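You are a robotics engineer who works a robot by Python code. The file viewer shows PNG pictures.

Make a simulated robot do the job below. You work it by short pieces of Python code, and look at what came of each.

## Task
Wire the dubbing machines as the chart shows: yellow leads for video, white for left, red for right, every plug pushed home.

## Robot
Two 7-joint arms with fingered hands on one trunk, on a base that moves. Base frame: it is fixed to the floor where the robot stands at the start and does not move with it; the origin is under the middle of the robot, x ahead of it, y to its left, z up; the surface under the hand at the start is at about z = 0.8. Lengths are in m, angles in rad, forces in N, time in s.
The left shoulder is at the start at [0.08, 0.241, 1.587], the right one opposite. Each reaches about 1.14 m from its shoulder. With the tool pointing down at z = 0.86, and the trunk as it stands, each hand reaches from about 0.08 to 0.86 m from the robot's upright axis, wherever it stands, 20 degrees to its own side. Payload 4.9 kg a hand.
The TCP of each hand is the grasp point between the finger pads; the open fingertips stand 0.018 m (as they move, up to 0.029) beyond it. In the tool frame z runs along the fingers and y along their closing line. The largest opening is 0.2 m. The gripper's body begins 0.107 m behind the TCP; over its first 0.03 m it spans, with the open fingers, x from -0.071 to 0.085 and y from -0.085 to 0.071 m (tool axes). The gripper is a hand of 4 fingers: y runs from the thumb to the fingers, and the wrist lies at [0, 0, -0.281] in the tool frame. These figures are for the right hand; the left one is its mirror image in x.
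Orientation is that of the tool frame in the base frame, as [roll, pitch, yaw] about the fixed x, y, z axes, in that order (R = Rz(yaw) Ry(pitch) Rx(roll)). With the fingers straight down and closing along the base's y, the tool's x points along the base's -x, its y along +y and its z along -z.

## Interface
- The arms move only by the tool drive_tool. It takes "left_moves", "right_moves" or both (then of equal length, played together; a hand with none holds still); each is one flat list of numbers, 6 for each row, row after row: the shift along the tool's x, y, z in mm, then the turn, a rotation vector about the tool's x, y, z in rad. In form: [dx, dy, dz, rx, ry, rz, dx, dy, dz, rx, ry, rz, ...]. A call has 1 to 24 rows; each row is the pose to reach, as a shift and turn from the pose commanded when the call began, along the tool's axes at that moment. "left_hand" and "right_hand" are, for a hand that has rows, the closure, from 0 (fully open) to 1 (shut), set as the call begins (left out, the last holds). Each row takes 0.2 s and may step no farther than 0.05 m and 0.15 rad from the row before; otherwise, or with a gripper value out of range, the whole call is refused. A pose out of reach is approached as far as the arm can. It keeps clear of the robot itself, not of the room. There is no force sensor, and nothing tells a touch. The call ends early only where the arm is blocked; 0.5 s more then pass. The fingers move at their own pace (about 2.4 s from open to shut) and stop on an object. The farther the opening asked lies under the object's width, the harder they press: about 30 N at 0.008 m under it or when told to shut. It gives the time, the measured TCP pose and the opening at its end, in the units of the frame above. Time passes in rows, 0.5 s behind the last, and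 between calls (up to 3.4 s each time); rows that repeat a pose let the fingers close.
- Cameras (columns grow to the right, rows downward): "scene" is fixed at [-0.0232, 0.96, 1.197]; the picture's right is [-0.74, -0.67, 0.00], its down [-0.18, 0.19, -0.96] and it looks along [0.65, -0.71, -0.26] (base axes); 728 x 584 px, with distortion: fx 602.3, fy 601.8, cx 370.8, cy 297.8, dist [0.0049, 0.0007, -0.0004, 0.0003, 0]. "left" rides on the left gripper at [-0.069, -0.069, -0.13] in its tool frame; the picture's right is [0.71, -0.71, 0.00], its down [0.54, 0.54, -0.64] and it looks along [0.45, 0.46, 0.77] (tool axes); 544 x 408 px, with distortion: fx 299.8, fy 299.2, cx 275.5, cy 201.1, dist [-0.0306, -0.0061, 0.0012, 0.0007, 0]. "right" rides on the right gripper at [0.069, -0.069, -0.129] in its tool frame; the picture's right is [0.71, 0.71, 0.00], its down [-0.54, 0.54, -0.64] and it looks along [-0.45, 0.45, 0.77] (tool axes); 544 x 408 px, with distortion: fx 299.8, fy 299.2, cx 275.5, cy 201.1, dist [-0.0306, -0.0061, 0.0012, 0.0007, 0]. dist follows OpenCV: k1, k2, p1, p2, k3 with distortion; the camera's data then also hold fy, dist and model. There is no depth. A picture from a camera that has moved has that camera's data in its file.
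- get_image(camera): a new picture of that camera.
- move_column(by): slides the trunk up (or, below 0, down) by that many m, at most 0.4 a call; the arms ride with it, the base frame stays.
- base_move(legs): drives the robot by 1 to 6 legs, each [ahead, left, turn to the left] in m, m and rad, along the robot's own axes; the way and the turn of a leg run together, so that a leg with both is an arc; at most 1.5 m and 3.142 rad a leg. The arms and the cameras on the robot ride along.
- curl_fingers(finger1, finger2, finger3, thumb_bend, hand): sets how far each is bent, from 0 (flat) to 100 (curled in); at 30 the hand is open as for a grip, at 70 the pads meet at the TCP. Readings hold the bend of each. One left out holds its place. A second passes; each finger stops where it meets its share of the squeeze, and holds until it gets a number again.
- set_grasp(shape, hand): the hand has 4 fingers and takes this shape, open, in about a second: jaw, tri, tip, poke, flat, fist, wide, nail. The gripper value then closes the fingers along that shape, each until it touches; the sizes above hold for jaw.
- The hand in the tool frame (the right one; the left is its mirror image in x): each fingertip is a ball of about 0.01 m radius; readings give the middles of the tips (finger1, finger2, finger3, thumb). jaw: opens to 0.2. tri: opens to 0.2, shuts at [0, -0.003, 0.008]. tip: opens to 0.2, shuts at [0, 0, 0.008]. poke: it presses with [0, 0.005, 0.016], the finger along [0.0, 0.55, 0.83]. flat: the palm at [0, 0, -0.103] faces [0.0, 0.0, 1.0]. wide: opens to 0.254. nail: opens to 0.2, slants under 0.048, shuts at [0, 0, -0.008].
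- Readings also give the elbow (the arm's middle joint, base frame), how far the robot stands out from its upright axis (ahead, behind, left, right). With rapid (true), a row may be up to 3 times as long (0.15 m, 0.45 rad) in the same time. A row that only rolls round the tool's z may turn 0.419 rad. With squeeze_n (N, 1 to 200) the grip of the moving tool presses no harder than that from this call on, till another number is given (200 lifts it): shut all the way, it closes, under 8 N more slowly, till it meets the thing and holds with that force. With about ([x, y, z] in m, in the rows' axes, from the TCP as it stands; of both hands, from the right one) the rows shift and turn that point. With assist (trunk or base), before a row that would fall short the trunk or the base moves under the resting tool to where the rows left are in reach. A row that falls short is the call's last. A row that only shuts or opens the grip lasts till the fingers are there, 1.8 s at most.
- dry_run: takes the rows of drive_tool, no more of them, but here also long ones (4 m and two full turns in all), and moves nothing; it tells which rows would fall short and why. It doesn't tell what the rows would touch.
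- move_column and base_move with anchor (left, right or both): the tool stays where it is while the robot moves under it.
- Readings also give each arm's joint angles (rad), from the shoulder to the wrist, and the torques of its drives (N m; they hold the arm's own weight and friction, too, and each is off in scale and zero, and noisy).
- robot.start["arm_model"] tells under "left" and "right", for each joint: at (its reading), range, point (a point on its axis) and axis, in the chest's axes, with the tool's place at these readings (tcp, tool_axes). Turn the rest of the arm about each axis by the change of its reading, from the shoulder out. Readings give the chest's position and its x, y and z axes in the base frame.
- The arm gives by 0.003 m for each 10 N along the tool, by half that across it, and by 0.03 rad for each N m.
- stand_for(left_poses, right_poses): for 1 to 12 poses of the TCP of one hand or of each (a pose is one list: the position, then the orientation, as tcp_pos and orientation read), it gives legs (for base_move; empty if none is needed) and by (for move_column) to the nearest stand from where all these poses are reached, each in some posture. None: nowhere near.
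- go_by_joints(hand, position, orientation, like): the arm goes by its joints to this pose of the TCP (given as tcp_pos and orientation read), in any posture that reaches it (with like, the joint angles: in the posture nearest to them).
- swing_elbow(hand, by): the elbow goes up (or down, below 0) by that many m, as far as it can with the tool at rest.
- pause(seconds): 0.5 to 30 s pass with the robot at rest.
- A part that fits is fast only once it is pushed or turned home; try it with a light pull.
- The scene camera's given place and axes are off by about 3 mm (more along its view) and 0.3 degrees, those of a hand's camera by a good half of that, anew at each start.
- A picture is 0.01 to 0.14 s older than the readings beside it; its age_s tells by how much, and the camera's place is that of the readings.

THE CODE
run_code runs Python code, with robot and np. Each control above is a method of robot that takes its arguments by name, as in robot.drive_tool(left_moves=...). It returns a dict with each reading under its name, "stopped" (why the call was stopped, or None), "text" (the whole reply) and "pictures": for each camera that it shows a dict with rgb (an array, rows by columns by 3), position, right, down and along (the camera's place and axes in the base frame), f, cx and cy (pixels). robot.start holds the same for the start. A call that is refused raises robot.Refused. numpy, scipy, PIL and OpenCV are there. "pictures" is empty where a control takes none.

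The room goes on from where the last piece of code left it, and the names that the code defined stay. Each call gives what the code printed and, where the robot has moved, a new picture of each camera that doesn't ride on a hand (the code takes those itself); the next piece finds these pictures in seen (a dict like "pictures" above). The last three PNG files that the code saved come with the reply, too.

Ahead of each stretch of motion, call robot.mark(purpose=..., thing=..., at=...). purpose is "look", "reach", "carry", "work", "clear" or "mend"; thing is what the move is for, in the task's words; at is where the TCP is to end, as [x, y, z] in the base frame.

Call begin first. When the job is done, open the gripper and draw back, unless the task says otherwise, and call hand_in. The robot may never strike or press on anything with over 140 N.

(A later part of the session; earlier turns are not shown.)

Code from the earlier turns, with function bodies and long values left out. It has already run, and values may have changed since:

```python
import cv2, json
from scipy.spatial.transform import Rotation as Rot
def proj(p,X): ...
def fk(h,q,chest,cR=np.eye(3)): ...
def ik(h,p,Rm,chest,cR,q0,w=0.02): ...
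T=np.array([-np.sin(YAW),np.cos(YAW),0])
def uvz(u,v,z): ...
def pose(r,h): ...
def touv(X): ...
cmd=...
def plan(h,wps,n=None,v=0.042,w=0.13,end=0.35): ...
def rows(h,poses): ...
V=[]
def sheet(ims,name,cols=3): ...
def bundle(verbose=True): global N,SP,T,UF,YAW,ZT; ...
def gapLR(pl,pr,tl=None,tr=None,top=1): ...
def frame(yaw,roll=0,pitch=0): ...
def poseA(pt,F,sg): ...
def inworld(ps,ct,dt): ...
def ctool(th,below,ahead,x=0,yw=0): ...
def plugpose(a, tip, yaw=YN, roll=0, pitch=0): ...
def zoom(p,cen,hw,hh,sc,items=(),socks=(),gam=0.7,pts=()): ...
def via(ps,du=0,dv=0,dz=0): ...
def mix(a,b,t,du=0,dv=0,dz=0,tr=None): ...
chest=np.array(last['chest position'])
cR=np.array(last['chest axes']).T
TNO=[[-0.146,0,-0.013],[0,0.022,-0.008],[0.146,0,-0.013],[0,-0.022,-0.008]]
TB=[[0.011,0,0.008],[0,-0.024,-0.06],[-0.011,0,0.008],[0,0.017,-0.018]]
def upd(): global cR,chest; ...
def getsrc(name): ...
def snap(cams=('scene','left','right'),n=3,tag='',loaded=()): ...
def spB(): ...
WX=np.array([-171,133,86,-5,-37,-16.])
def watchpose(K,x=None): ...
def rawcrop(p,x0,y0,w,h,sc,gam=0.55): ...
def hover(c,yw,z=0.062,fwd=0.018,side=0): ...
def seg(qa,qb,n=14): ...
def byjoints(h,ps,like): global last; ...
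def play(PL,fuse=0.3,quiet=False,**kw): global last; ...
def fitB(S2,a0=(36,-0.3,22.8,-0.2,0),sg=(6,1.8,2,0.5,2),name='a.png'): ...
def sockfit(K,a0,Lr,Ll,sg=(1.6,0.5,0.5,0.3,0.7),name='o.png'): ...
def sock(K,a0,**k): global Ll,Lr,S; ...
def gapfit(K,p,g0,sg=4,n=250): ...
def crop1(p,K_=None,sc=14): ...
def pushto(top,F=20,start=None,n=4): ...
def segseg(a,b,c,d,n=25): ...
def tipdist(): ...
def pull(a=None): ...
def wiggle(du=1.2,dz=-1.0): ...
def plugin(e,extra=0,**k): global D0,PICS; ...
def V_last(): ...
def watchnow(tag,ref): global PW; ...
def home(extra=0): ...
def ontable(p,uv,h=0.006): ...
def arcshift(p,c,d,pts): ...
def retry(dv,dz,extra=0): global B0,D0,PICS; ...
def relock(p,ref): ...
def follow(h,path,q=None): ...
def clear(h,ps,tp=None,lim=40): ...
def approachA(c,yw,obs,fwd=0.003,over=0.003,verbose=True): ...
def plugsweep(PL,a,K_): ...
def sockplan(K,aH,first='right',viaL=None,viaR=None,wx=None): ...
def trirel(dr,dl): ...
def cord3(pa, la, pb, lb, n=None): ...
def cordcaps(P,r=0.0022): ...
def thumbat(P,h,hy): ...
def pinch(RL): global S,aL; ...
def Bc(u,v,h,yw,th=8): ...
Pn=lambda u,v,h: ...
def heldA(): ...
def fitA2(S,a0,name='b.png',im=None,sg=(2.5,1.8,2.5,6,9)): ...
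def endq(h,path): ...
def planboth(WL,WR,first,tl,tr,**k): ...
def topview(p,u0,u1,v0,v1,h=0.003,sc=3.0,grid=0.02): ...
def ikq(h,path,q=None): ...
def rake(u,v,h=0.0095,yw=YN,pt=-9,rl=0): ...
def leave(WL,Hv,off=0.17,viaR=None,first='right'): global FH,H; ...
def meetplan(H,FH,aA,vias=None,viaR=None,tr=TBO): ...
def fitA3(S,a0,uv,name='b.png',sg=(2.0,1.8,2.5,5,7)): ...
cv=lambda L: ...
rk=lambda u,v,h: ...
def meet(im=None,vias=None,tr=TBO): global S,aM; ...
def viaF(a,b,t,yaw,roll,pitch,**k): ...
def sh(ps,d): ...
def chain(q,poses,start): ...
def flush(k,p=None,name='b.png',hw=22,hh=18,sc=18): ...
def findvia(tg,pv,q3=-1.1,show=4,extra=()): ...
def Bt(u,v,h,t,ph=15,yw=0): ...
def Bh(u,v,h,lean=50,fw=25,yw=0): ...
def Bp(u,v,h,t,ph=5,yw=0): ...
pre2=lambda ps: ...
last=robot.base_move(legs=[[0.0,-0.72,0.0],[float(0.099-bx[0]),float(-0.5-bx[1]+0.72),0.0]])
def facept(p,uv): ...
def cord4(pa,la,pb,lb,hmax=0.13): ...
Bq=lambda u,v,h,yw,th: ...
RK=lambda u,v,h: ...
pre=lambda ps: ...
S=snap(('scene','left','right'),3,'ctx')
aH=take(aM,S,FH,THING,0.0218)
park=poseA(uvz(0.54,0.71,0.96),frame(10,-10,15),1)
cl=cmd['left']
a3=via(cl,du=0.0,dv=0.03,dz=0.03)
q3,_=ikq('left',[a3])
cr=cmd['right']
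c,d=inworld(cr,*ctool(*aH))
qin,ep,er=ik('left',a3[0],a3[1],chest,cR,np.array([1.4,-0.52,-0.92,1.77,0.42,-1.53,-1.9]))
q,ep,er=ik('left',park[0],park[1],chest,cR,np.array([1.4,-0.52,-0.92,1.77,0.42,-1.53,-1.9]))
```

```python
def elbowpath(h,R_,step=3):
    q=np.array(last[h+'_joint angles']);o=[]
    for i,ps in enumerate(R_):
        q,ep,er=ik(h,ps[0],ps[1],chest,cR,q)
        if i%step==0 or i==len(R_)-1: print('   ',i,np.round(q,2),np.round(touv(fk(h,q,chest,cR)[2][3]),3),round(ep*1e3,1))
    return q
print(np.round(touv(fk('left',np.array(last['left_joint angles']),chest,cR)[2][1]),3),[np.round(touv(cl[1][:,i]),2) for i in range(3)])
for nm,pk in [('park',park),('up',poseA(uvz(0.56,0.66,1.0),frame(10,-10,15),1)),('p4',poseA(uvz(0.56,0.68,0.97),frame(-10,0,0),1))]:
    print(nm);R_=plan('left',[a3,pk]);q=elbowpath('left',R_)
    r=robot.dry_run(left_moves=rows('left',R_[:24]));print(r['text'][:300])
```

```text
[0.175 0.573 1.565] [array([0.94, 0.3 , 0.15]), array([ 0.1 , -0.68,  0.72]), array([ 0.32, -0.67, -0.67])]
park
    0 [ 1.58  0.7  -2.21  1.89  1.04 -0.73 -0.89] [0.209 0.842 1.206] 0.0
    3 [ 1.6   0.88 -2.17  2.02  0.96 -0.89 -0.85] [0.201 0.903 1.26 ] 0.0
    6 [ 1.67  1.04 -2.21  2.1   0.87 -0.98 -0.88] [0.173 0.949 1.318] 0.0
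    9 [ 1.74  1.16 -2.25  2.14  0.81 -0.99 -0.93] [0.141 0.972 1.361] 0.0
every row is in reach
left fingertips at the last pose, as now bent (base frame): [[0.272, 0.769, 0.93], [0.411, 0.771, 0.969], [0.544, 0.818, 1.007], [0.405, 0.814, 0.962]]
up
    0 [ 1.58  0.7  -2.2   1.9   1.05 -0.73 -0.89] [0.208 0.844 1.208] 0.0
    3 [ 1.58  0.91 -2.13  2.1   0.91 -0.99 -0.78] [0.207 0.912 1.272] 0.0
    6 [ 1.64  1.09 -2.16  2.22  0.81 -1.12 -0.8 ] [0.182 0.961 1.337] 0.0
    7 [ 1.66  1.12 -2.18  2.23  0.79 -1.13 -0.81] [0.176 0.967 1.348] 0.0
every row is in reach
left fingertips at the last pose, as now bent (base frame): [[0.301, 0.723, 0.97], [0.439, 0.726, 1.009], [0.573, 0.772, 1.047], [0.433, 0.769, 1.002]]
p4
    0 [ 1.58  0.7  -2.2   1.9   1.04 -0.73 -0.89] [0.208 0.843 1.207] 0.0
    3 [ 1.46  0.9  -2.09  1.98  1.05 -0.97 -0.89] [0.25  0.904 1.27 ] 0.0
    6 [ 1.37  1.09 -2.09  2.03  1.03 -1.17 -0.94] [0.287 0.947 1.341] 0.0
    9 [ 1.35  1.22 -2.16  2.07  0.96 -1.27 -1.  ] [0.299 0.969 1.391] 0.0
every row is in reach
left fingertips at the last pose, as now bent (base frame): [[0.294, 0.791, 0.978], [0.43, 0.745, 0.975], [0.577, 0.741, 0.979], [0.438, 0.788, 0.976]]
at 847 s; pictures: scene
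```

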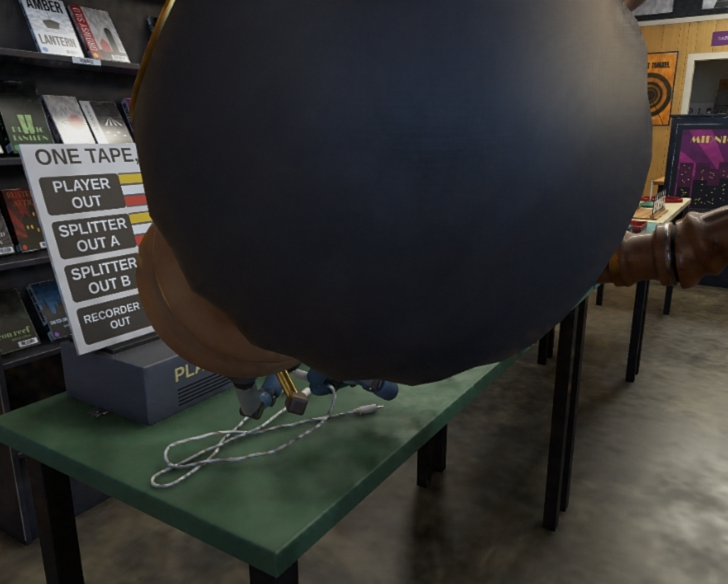

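```python
import time,itertools
t0=time.time();res=[]
camp=np.array([-0.0232,0.96,1.197])
def segq(qa,qb,n=9):
    P_=[fk('left',qa+(qb-qa)*t,chest,cR) for t in np.linspace(0,1,n)];X_=np.array([p[0] for p in P_]);D=X_[-1]-X_[0];t=np.clip((X_-X_[0])@D/(D@D+1e-9),0,1)
    return np.linalg.norm(X_-X_[0]-t[:,None]*D,axis=1).max(),np.linalg.norm(np.diff(X_,axis=0),axis=1).sum(),max(touv(x)[0] for x in X_),min(np.linalg.norm(p[2][3]-camp) for p in P_)
for u,v,z,yw,ro,pi in itertools.product((0.52,0.6),(0.68,0.74),(0.97,1.05),(-30,0,30),(-45,-20),(0,20)):
    pk=poseA(uvz(u,v,z),frame(yw,ro,pi),1)
    for seed in ([1.7,-0.3,-1.2,1.9,0.42,-1.53,-1.9],[1.3,0.1,-1.0,1.8,0.6,-1.4,-1.5]):
        q,ep,er=ik('left',pk[0],pk[1],chest,cR,np.array(seed))
        if ep>1e-3 or q[5]<-1.9: continue
        res.append((segq(q3,q),(u,v,z,yw,ro,pi),np.round(q,2),np.round(touv(fk('left',q,chest,cR)[2][3]),2)))
res.sort(key=lambda r:r[0][1])
for r in res[:14]: print(np.round(r[0],3),r[1],r[2],r[3])
print(len(res),time.time()-t0)
```

```text
[0.021 0.277 0.624 0.078] (0.52, 0.68, 0.97, -30, -20, 20) [ 1.85  0.93 -2.04  1.98  1.26 -1.31 -2.08] [0.12 0.92 1.28]
[0.021 0.277 0.624 0.078] (0.52, 0.68, 0.97, -30, -20, 20) [ 1.85  0.93 -2.04  1.98  1.26 -1.31 -2.08] [0.12 0.92 1.28]
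[0.024 0.296 0.624 0.08 ] (0.52, 0.68, 1.05, -30, -20, 20) [ 1.85  0.96 -1.93  2.12  1.33 -1.43 -1.98] [0.12 0.93 1.3 ]
[0.024 0.296 0.624 0.08 ] (0.52, 0.68, 1.05, -30, -20, 20) [ 1.85  0.96 -1.93  2.12  1.33 -1.43 -1.98] [0.12 0.93 1.3 ]
[0.129 0.435 0.731 0.117] (0.6, 0.74, 0.97, 0, -20, 20) [ 1.78  0.01 -1.13  1.9   0.53 -1.9  -2.28] [0.21 0.6  1.12]
[0.143 0.46  0.741 0.117] (0.6, 0.74, 0.97, 30, -45, 20) [ 1.85 -0.06 -0.96  1.79  0.81 -1.86 -2.04] [0.21 0.58 1.12]
[0.188 0.498 0.771 0.117] (0.6, 0.68, 0.97, 0, -20, 20) [ 1.35 -0.1  -0.75  1.98  0.44 -1.89 -2.27] [0.2  0.55 1.12]
[0.179 0.518 0.767 0.117] (0.6, 0.74, 0.97, 30, -45, 20) [ 1.56 -0.04 -0.69  1.79  0.84 -1.84 -2.03] [0.2  0.59 1.12]
[0.2   0.521 0.777 0.117] (0.6, 0.68, 0.97, 30, -45, 20) [ 1.46 -0.16 -0.63  1.89  0.76 -1.83 -2.02] [0.2  0.53 1.12]
[0.191 0.526 0.766 0.117] (0.6, 0.68, 1.05, 30, -20, 20) [ 1.67 -0.31 -0.99  2.26  0.2  -1.89 -1.93] [0.22 0.46 1.13]
[0.219 0.566 0.778 0.117] (0.6, 0.68, 1.05, 30, -20, 20) [ 1.31 -0.21 -0.72  2.26  0.3  -1.86 -1.77] [0.19 0.51 1.12]
[0.202 0.569 0.782 0.117] (0.6, 0.74, 0.97, 30, -20, 20) [ 1.74 -0.26 -0.93  2.05  0.26 -1.75 -2.06] [0.22 0.49 1.13]
[0.203 0.571 0.775 0.117] (0.6, 0.74, 1.05, 30, -20, 20) [ 1.42 -0.11 -0.74  2.19  0.39 -1.89 -1.81] [0.2  0.55 1.12]
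[0.225 0.583 0.793 0.117] (0.6, 0.68, 0.97, 30, -20, 20) [ 1.63 -0.39 -0.86  2.12  0.17 -1.71 -2.07] [0.22 0.43 1.14]
27 30.53490710258484
at 847 s; pictures: none, as the robot has not moved
```

```python
park=poseA(uvz(0.60,0.73,0.97),frame(3,-22,17),1)
qp,ep,er=ik('left',park[0],park[1],chest,cR,np.array([1.68,0.0,-1.05,1.9,0.53,-1.85,-2.2]));print(np.round(qp,2),np.round(seg(q3,qp),3),np.round(segq(q3,qp),3))
f=fk('left',qp,chest,cR);print([np.round(touv(x),2) for x in f[2]],np.round(proj(S['scene'] if 'scene' in S else seen['scene'],np.array([f[2][3],f[2][5],park[0],uvz(0.677,0.38,ZT)])),0))
def PP(u,v,z,yaw,roll,pitch): return plugpose(aH,uvz(u,v,z)+0.049*frame(yaw,roll,pitch)[:,0],yaw,roll,pitch)
c,d=inworld(cmd['right'],*ctool(*aH));ct,dt=ctool(*aH);u_=np.cross(dt,[1.,0,0]);u_/=np.linalg.norm(u_);M=np.stack([dt,np.cross(u_,dt),u_],1)
print('now roll,pitch,yaw',np.round(Rot.from_matrix(cmd['right'][1]@M).as_euler('xyz',degrees=True)*[1,-1,1],1),touv(c-0.022*d))
```

```text
[ 1.68  0.03 -1.05  1.89  0.53 -1.92 -2.19] [ 0.134  0.    70.5   60.     0.438  1.118] [0.135 0.436 0.736 0.117]
[array([0.18, 0.57, 1.67]), array([0.18, 0.57, 1.56]), array([0.18, 0.58, 1.43]), array([0.21, 0.61, 1.12]), array([0.32, 0.69, 1.12]), array([0.54, 0.84, 1.22]), array([0.55, 0.81, 1.15])] [[ 601.  282.]
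 [-211.   91.]
 [  32.  434.]
 [ 267.  428.]]
now roll,pitch,yaw [53.6  7.1 26.2] [0.6002 0.3535 0.8831]
at 847 s; pictures: none, as the robot has not moved
```

```python
L1=PP(0.635,0.39,1.0,24,53,18);L2=PP(0.665,0.45,1.24,22,55,38);L3=PP(0.67,0.47,1.50,20,60,50)
R_=plan('right',[L1,L2,L3],v=0.04);print(len(R_));q=elbowpath('right',R_)
print([min([v[0] for v in clear('right',p,TB,1e9).values()]) for p in R_[::3]])
print([gapLR(park,p,TNO,TB)[0][0] for p in R_[::3]])
print(robot.dry_run(right_moves=rows('right',R_[:24]))['text'][:200])
```

```text
17
    0 [ 0.14 -0.29 -0.17  1.69  1.17 -1.05 -0.53] [0.087 0.111 1.125] 0.0
    3 [ 0.13 -0.31 -0.24  1.89  1.15 -0.95 -0.47] [0.082 0.113 1.126] 0.0
    6 [ 0.11 -0.27 -0.32  2.05  1.11 -0.88 -0.4 ] [0.095 0.113 1.124] 0.0
    9 [ 0.09 -0.21 -0.38  2.19  1.04 -0.82 -0.3 ] [0.124 0.111 1.119] 0.0
    12 [ 0.07 -0.07 -0.43  2.31  0.91 -0.84 -0.07] [0.185 0.108 1.117] 0.0
    15 [ 0.04  0.13 -0.45  2.39  0.79 -0.88  0.17] [0.27  0.105 1.126] 0.0
    16 [ 0.03  0.16 -0.44  2.4   0.78 -0.89  0.21] [0.286 0.105 1.13 ] 0.0
[76.3, 183.3, 238.9, 231.2, 262.0, 326.3]
[306.4, 258.0, 251.3, 291.6, 344.1, 402.7]
every row is in reach
right fingertips at the last pose, as now bent (base frame): [[0.57, 0.581, 1.505], [0.542, 0.525, 1.468], [0.586, 0.576, 1.494], [0.576, 0.553, 1.508]]
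at 847 s; pictures: scene
```

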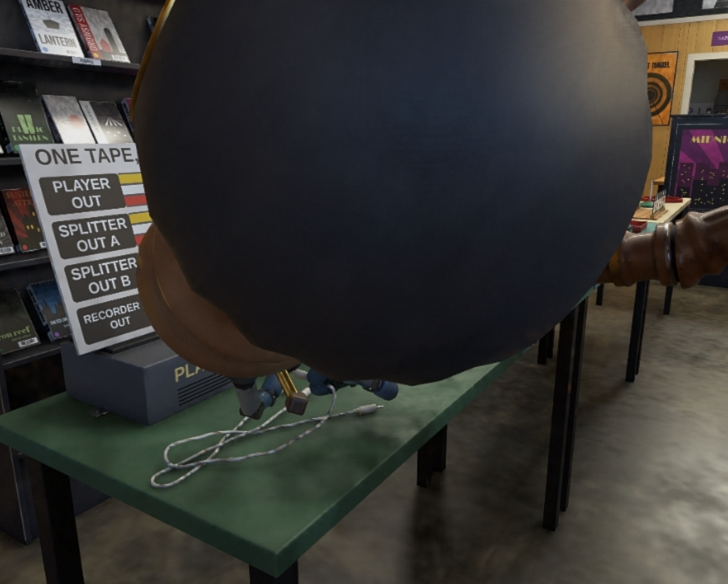

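```python
robot.mark(purpose='clear',thing='left hand out of the way of the white lead',at=[float(x) for x in park[0]])
play({'left':plan('left',[a3],v=0.03,end=0.9)},fuse=0,quiet=True)
byjoints('left',park,qp)
L2=PP(0.665,0.45,1.27,22,55,40)
robot.mark(purpose='carry',thing='white lead, lifted out of the other white lead',at=[float(x) for x in L2[0]])
play({'right':plan('right',[L1,L2],v=0.038,end=0.6)},fuse=0,quiet=True);print(spB())
S=snap(('scene','right'),4,'lift')
im=S['scene']['rgb'][150:510,100:440]
sheet([cv2.resize(im,None,fx=3,fy=3,interpolation=cv2.INTER_CUBIC)],'a.png');sheet([cv2.resize(S['right']['rgb'],None,fx=2,fy=2,interpolation=cv2.INTER_CUBIC)],'b.png')
```

```text
POSTURE left [ 1.6   0.74 -2.22  1.93  1.06 -0.73 -0.89]
left t 851.9 None err [-0.2 -0.4 -0.9] [ 1.67  0.01 -1.02  1.91  0.52 -1.93 -2.21]
20.237835852679506
at 856 s; pictures: scene, a.png, b.png
```

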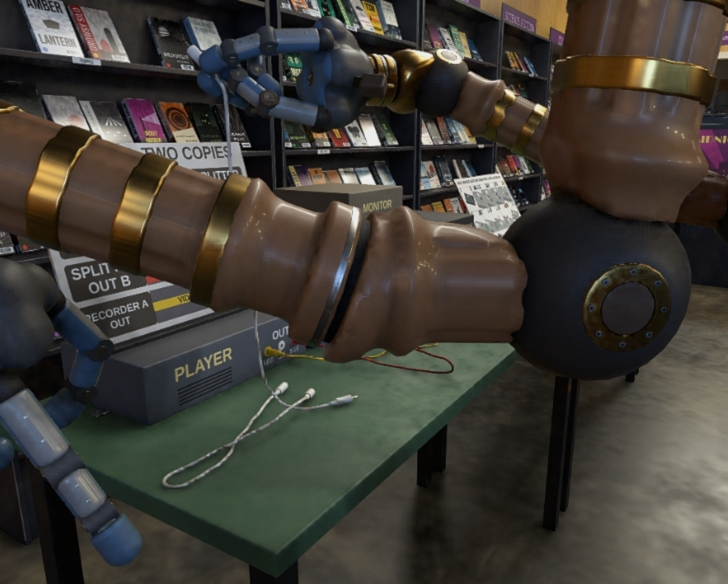

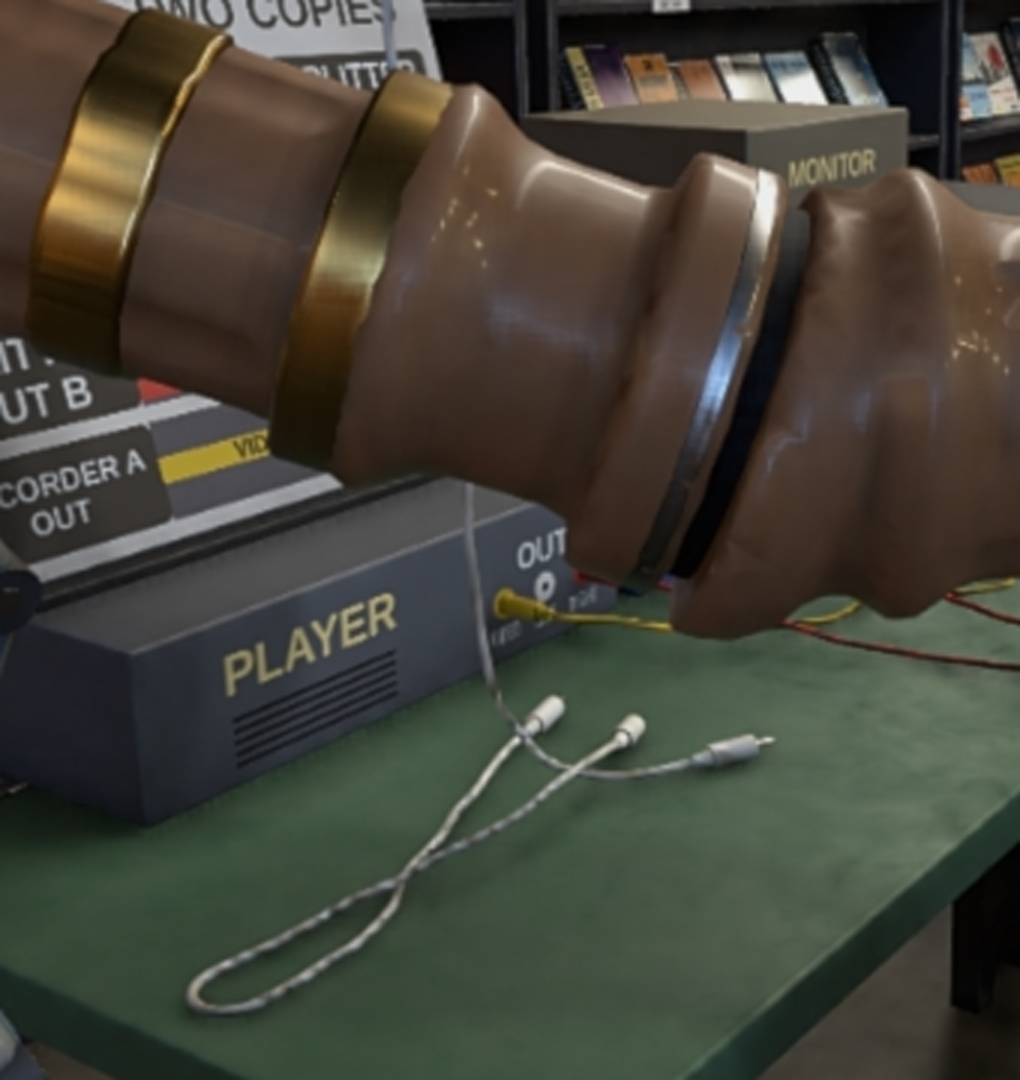

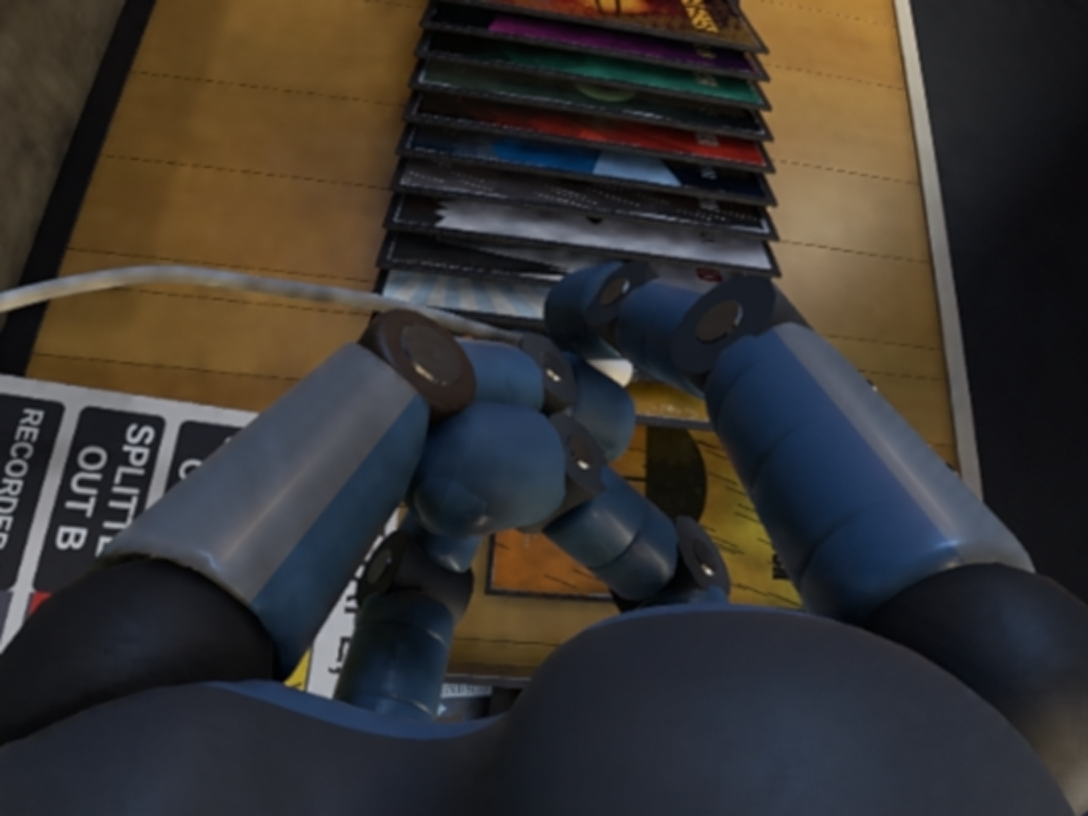

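```python
sheet([topview(S['scene'],0.48,0.86,0.12,0.62,sc=2.4,grid=0.04)],'b.png')
im=S['scene']['rgb'][330:450,235:375]
sheet([cv2.resize(im,None,fx=8,fy=8,interpolation=cv2.INTER_LANCZOS4)],'a.png')
Sl=snap(('left',),3,'park');sheet([cv2.resize(Sl['left']['rgb'],None,fx=2,fy=2,interpolation=cv2.INTER_CUBIC)],'c.png')
```

```text
at 856 s; pictures: b.png, a.png, c.png
```

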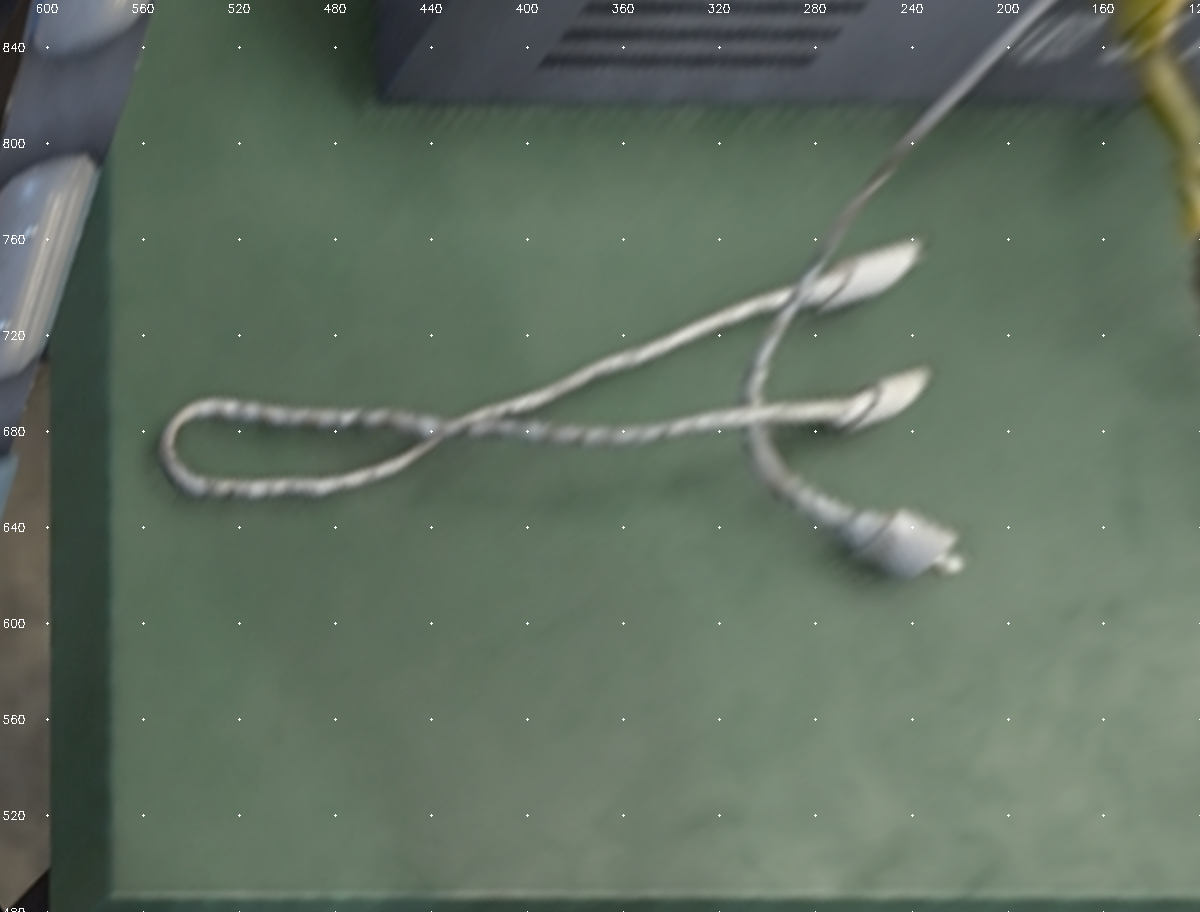

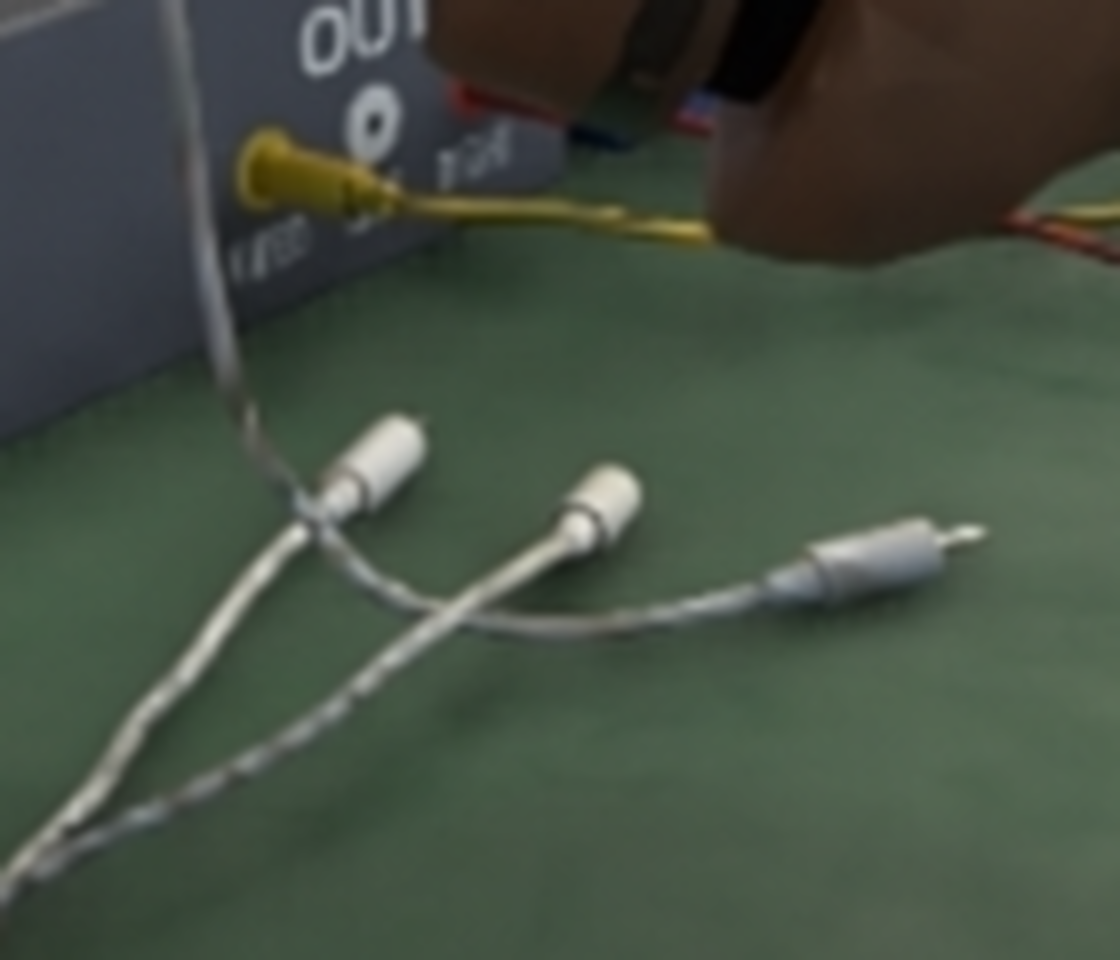

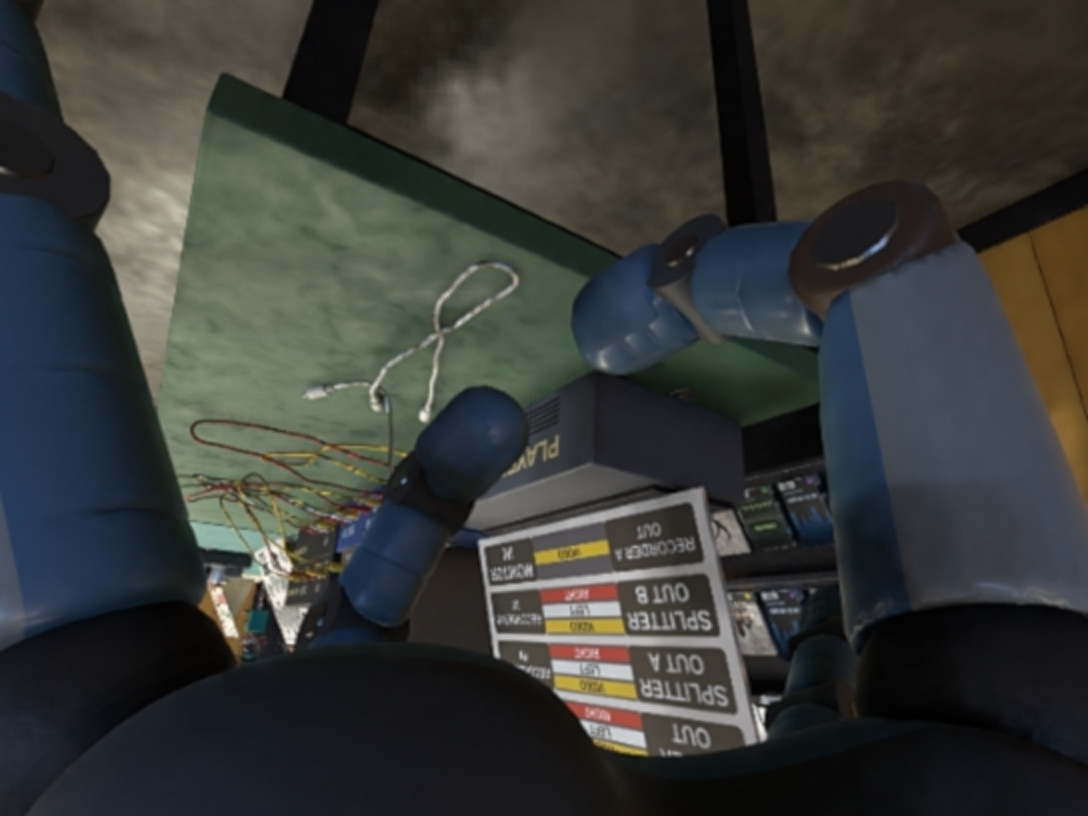

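```python
L3=PP(0.70,0.43,1.46,20,60,50)
robot.mark(purpose='carry',thing='white lead, lifted out of the other white lead',at=[float(x) for x in L3[0]])
play({'right':plan('right',[L3],v=0.024,end=0.5)},fuse=0,quiet=True);print(spB())
S=snap(('scene','left'),4,'lift')
im=S['scene']['rgb'][290:510,130:400]
sheet([cv2.resize(im,None,fx=4.5,fy=4.5,interpolation=cv2.INTER_CUBIC)],'a.png');sheet([cv2.resize(S['left']['rgb'][100:280,80:300],None,fx=5,fy=5,interpolation=cv2.INTER_CUBIC)],'b.png')
```

```text
20.237835852679506
at 859 s; pictures: scene, a.png, b.png
```

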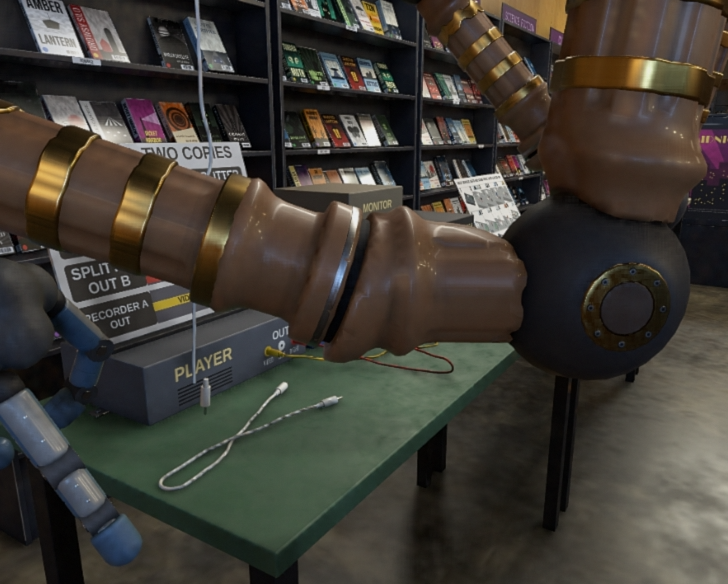

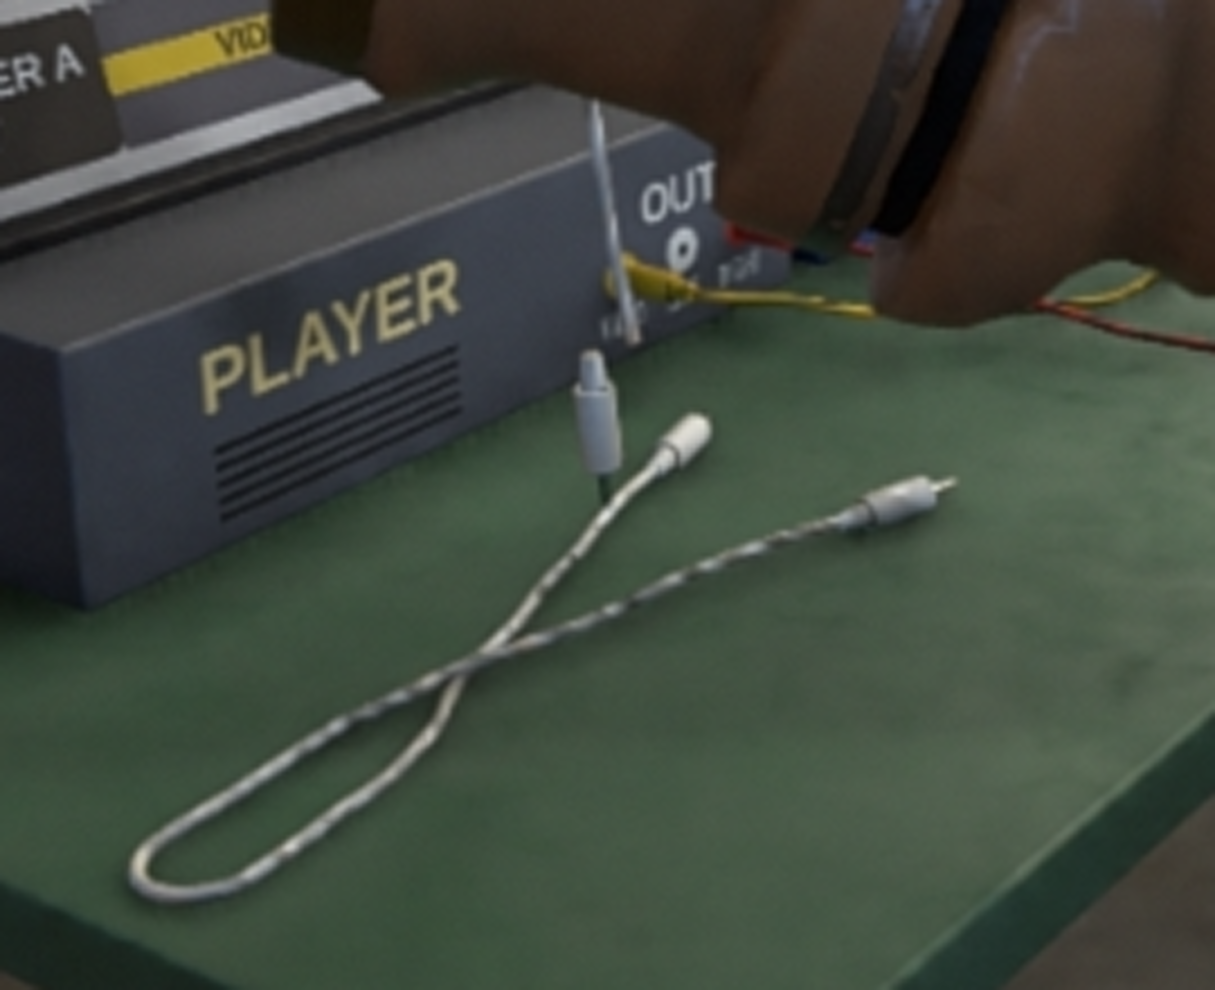

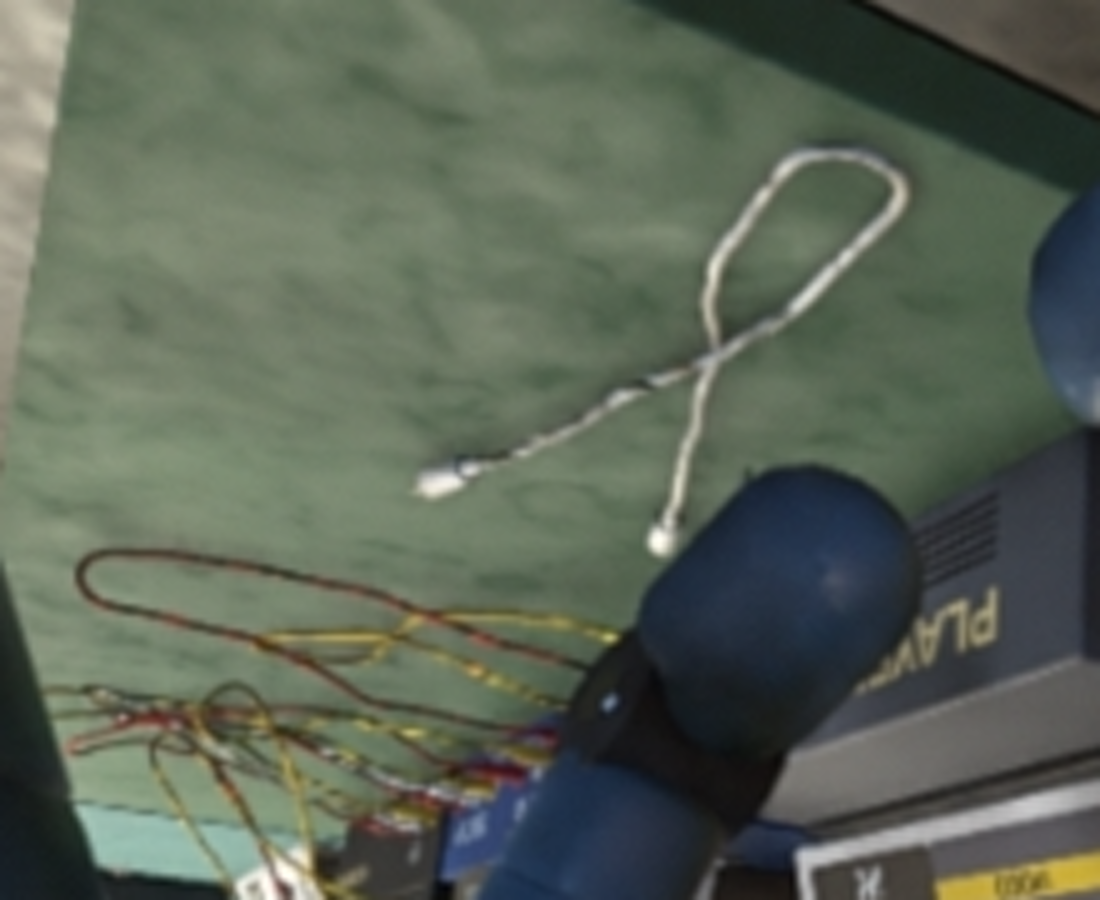

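```python
upd();print(np.round(touv(chest),3),WX)
def atbase(v):
    return chest+(v-touv(chest)[1])*T
def ikpath(h,q,W,start,ch):
    old=cmd[h];cmd[h]=start;R_=plan(h,W,v=0.042,w=0.125);cmd[h]=old;Q=[];E=0
    for ps in R_: q,ep,er=ik(h,ps[0],ps[1],ch,cR,q);Q.append(q);E=max(E,ep)
    Q=np.array(Q);return q,'n%d E%.0f j6[%.2f %.2f] j2[%.2f %.2f] j7[%.2f %.2f] j1max %.2f'%(len(Q),E*1e3,Q[:,5].min(),Q[:,5].max(),Q[:,1].min(),Q[:,1].max(),Q[:,6].min(),Q[:,6].max(),Q[:,0].max())
wA=watchpose('aW');print(np.round(touv(wA[0]),3),[np.round(touv(wA[1][:,i]),2) for i in range(3)])
for bv in (0.06,-0.02,-0.10):
    ch=atbase(bv);qw,ep,er=ik('left',wA[0],wA[1],ch,cR,np.array([1.4,-0.52,-0.92,1.77,0.42,-1.53,-1.9]));print('base',bv,'watch',np.round(qw,2),round(ep*1e3))
    for (u,v,yw) in ((0.56,0.28,100),(0.565,0.22,85),(0.575,0.18,55)):
        hv=hover(uvz(u,v,ZT),yw,z=0.07,fwd=0.03,side=0.008);q,s=ikpath('left',qw,[mix(wA,hv,0.5,dz=0.05),hv],wA,ch);print('   ',u,v,yw,np.round(q,2),s)
```

```text
[0.104 0.33  1.564] [-171.  133.   86.   -5.  -37.  -16.]
[0.647 0.012 0.918] [array([ 0.93, -0.25, -0.28]), array([-0.05, -0.81,  0.58]), array([-0.37, -0.52, -0.77])]
base 0.06 watch [ 1.85 -0.6  -1.57  1.54 -0.11 -1.91 -1.88] 22
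    0.56 0.28 100 [ 1.71 -0.72 -1.    1.93 -0.59 -1.5  -0.8 ] n16 E18 j6[-1.99 -1.50] j2[-0.72 -0.53] j7[-1.80 -0.80] j1max 1.85
    0.565 0.22 85 [ 1.58 -0.68 -1.05  1.89 -0.58 -1.52 -0.87] n14 E18 j6[-1.99 -1.52] j2[-0.68 -0.55] j7[-1.81 -0.87] j1max 1.85
    0.575 0.18 55 [ 1.5  -0.56 -1.19  1.82 -0.52 -1.59 -1.16] n11 E17 j6[-1.97 -1.59] j2[-0.60 -0.56] j7[-1.83 -1.16] j1max 1.85
base -0.02 watch [ 0.52  0.38 -0.89  1.37  0.97 -1.77 -1.31] 0
    0.56 0.28 100 [ 0.96 -0.2  -0.61  1.91 -0.12 -1.74 -0.37] n16 E0 j6[-1.96 -1.74] j2[-0.20 0.33] j7[-1.24 -0.37] j1max 0.96
    0.565 0.22 85 [ 0.88 -0.2  -0.68  1.9  -0.13 -1.74 -0.49] n14 E0 j6[-1.95 -1.74] j2[-0.20 0.33] j7[-1.24 -0.49] j1max 0.88
    0.575 0.18 55 [ 0.83 -0.13 -0.77  1.84 -0.1  -1.75 -0.86] n11 E0 j6[-1.95 -1.75] j2[-0.13 0.33] j7[-1.24 -0.86] j1max 0.83
base -0.1 watch [ 1.85 -0.3  -1.57  1.72  0.2  -1.99 -1.85] 37
    0.56 0.28 100 [ 1.85  0.62 -2.01  1.85  0.55 -1.56  0.24] n16 E32 j6[-1.99 -1.56] j2[-0.25 0.62] j7[-1.74 0.24] j1max 1.85
    0.565 0.22 85 [ 1.85  0.49 -2.02  1.87  0.44 -1.63 -0.  ] n14 E32 j6[-1.99 -1.63] j2[-0.26 0.49] j7[-1.75 -0.00] j1max 1.85
    0.575 0.18 55 [ 1.56 -0.28 -1.16  1.83 -0.26 -1.72 -1.24] n11 E31 j6[-1.99 -1.72] j2[-0.28 -0.09] j7[-1.77 -1.24] j1max 1.85
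at 859 s; pictures: none, as the robot has not moved
```

```python
S=snap(('scene','left','right'),1,'hang')
sheet([rawcrop(S['scene'],170,350,110,90,7),rawcrop(S['left'],170,160,110,90,7)],'a.png',2)
print(np.round(proj(S['scene'],np.array([uvz(0.68,0.43,ZT+h) for h in(0,0.03,0.06,0.09)])),0),np.round(proj(S['left'],np.array([uvz(0.68,0.43,ZT+h) for h in(0,0.03,0.06,0.09)])),0))
sheet([zoom(S['right'],inworld(cmd['right'],*ctool(*aH))[0],40,32,10,[inworld(pose(S['right']['read'],'right'),*ctool(*aH))])],'b.png')
```

```text
[[236. 443.]
 [235. 423.]
 [234. 402.]
 [232. 381.]] [[218. 166.]
 [215. 182.]
 [213. 199.]
 [210. 217.]]
at 863 s; pictures: a.png, b.png
```

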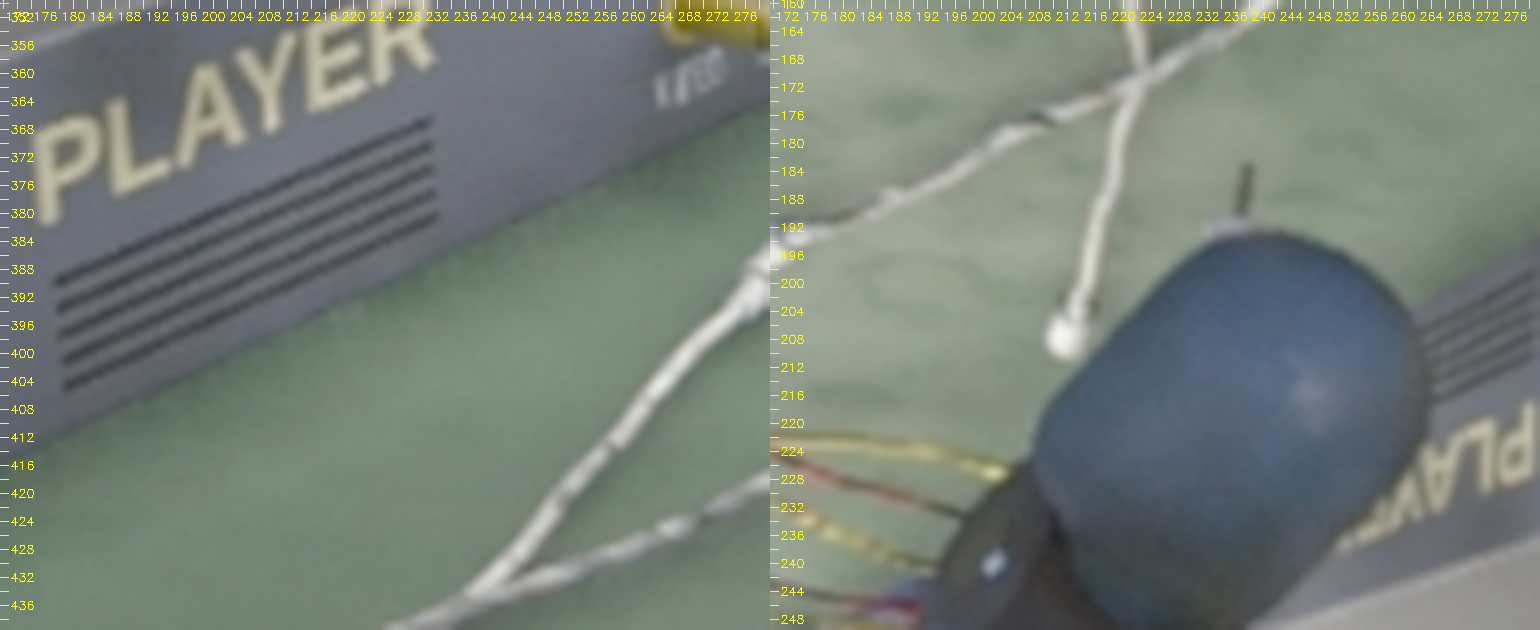

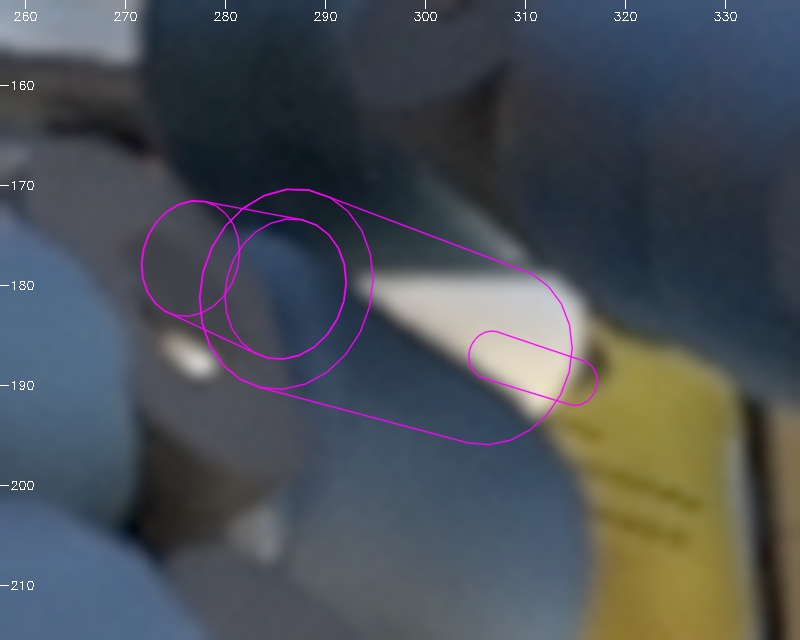

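```python
sheet([cv2.resize(S['scene']['rgb'][250:520,60:400],None,fx=3.5,fy=3.5,interpolation=cv2.INTER_CUBIC)],'a.png')
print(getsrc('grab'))
print([ (p['cam'],p.get('age_s'),p['read']['clock']) for p in V[-5:]])
```

```text
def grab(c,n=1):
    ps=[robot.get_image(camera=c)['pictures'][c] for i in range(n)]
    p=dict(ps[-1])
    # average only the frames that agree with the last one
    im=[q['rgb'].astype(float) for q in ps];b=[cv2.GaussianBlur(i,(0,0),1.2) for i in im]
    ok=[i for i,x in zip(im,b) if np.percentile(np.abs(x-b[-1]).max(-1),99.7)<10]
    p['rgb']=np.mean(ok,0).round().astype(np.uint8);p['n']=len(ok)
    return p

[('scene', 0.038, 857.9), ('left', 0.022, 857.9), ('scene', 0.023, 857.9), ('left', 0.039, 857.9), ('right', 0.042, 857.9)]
at 863 s; pictures: a.png
```

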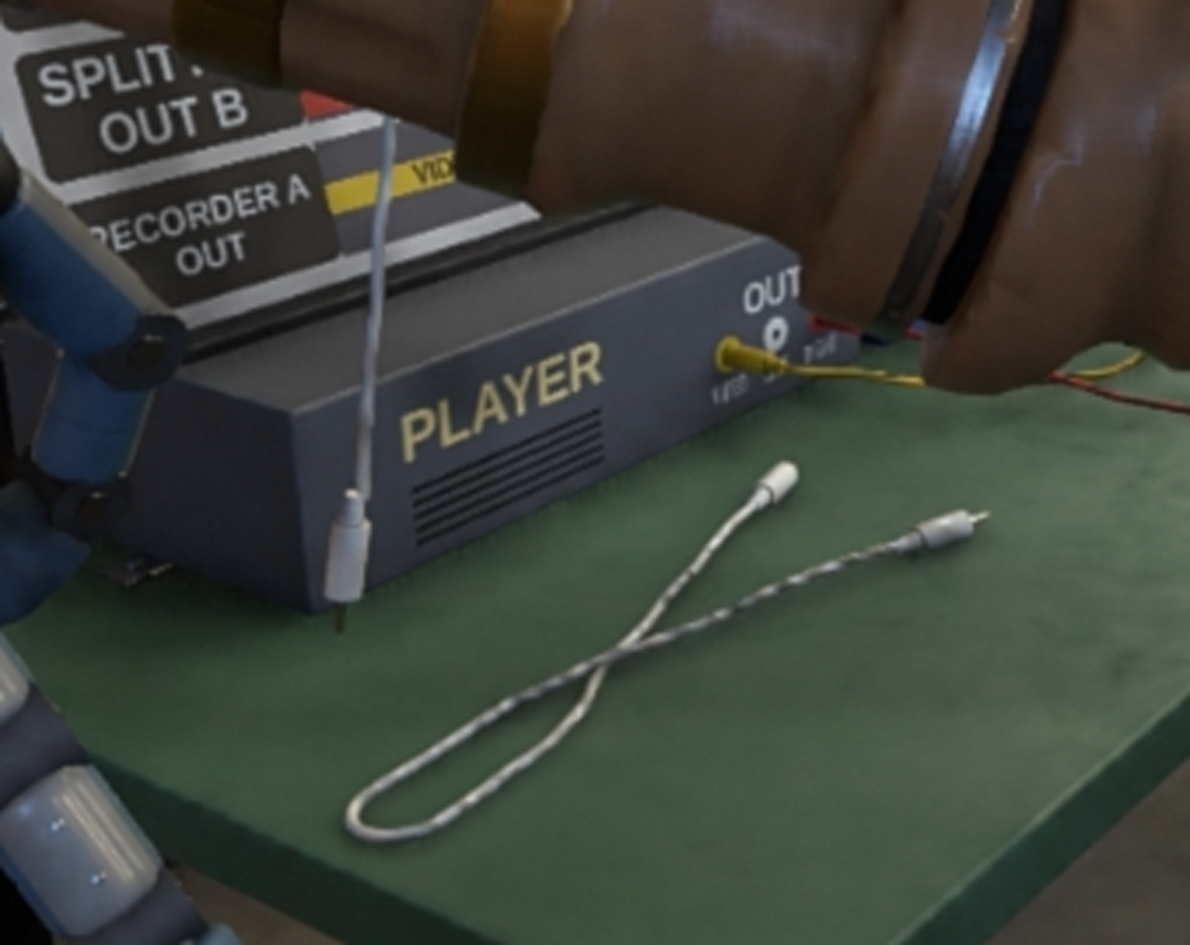

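```python
c0=cmd['right'];M1=PP(0.60,0.37,1.455,22,58,46);M2=PP(0.595,0.27,1.25,24,55,32);M3=PP(0.595,0.20,1.11,24,53,18)
R1=[mix(c0,M1,(i+1)/8) for i in range(8)]
cmd['right']=M1;R2=plan('right',[M2,M3],v=0.036,end=0.5);cmd['right']=c0
print(len(R2));q=elbowpath('right',R1+R2,5)
robot.mark(purpose='carry',thing='white lead, laid out toward Splitter OUT A',at=[float(x) for x in M3[0]])
play({'right':R1+R2},fuse=0,quiet=True);print(spB())
S=snap(('scene','left'),2,'laid')
sheet([topview(S['scene'],0.46,0.86,0.08,0.62,sc=2.2,grid=0.04)],'b.png')
```

```text
12
    0 [ 0.07  0.08 -0.34  2.37  0.99 -0.92  0.01] [0.252 0.098 1.122] 0.0
    5 [ 0.12 -0.05 -0.29  2.54  1.02 -1.06  0.03] [0.195 0.099 1.116] 0.0
    10 [ 0.28 -0.25 -0.23  2.54  1.2  -1.22 -0.15] [0.11  0.119 1.121] 0.0
    15 [ 0.35 -0.36 -0.05  2.34  1.33 -1.4  -0.35] [0.067 0.131 1.131] 0.0
    19 [ 0.36 -0.34  0.05  2.16  1.27 -1.52 -0.4 ] [0.076 0.126 1.128] 0.0
Traceback (most recent call last):
  File "code450", line 7, in <module>
    play({'right':R1+R2},fuse=0,quiet=True);print(spB())
    ~~~~^^^^^^^^^^^^^^^^^^^^^^^^^^^^^^^^^^^
  File "code235", line 10, in play
    raise RuntimeError('STOPPED %s %s'%(r['stopped'],short))
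RuntimeError: STOPPED None ['right hand out of reach, approached as far as the arm can: row 7 (row 7: joint 4 at its end (1 is at the shoulder); short by 0.012 m and 0.0 rad)']
at 865 s; pictures: scene
```

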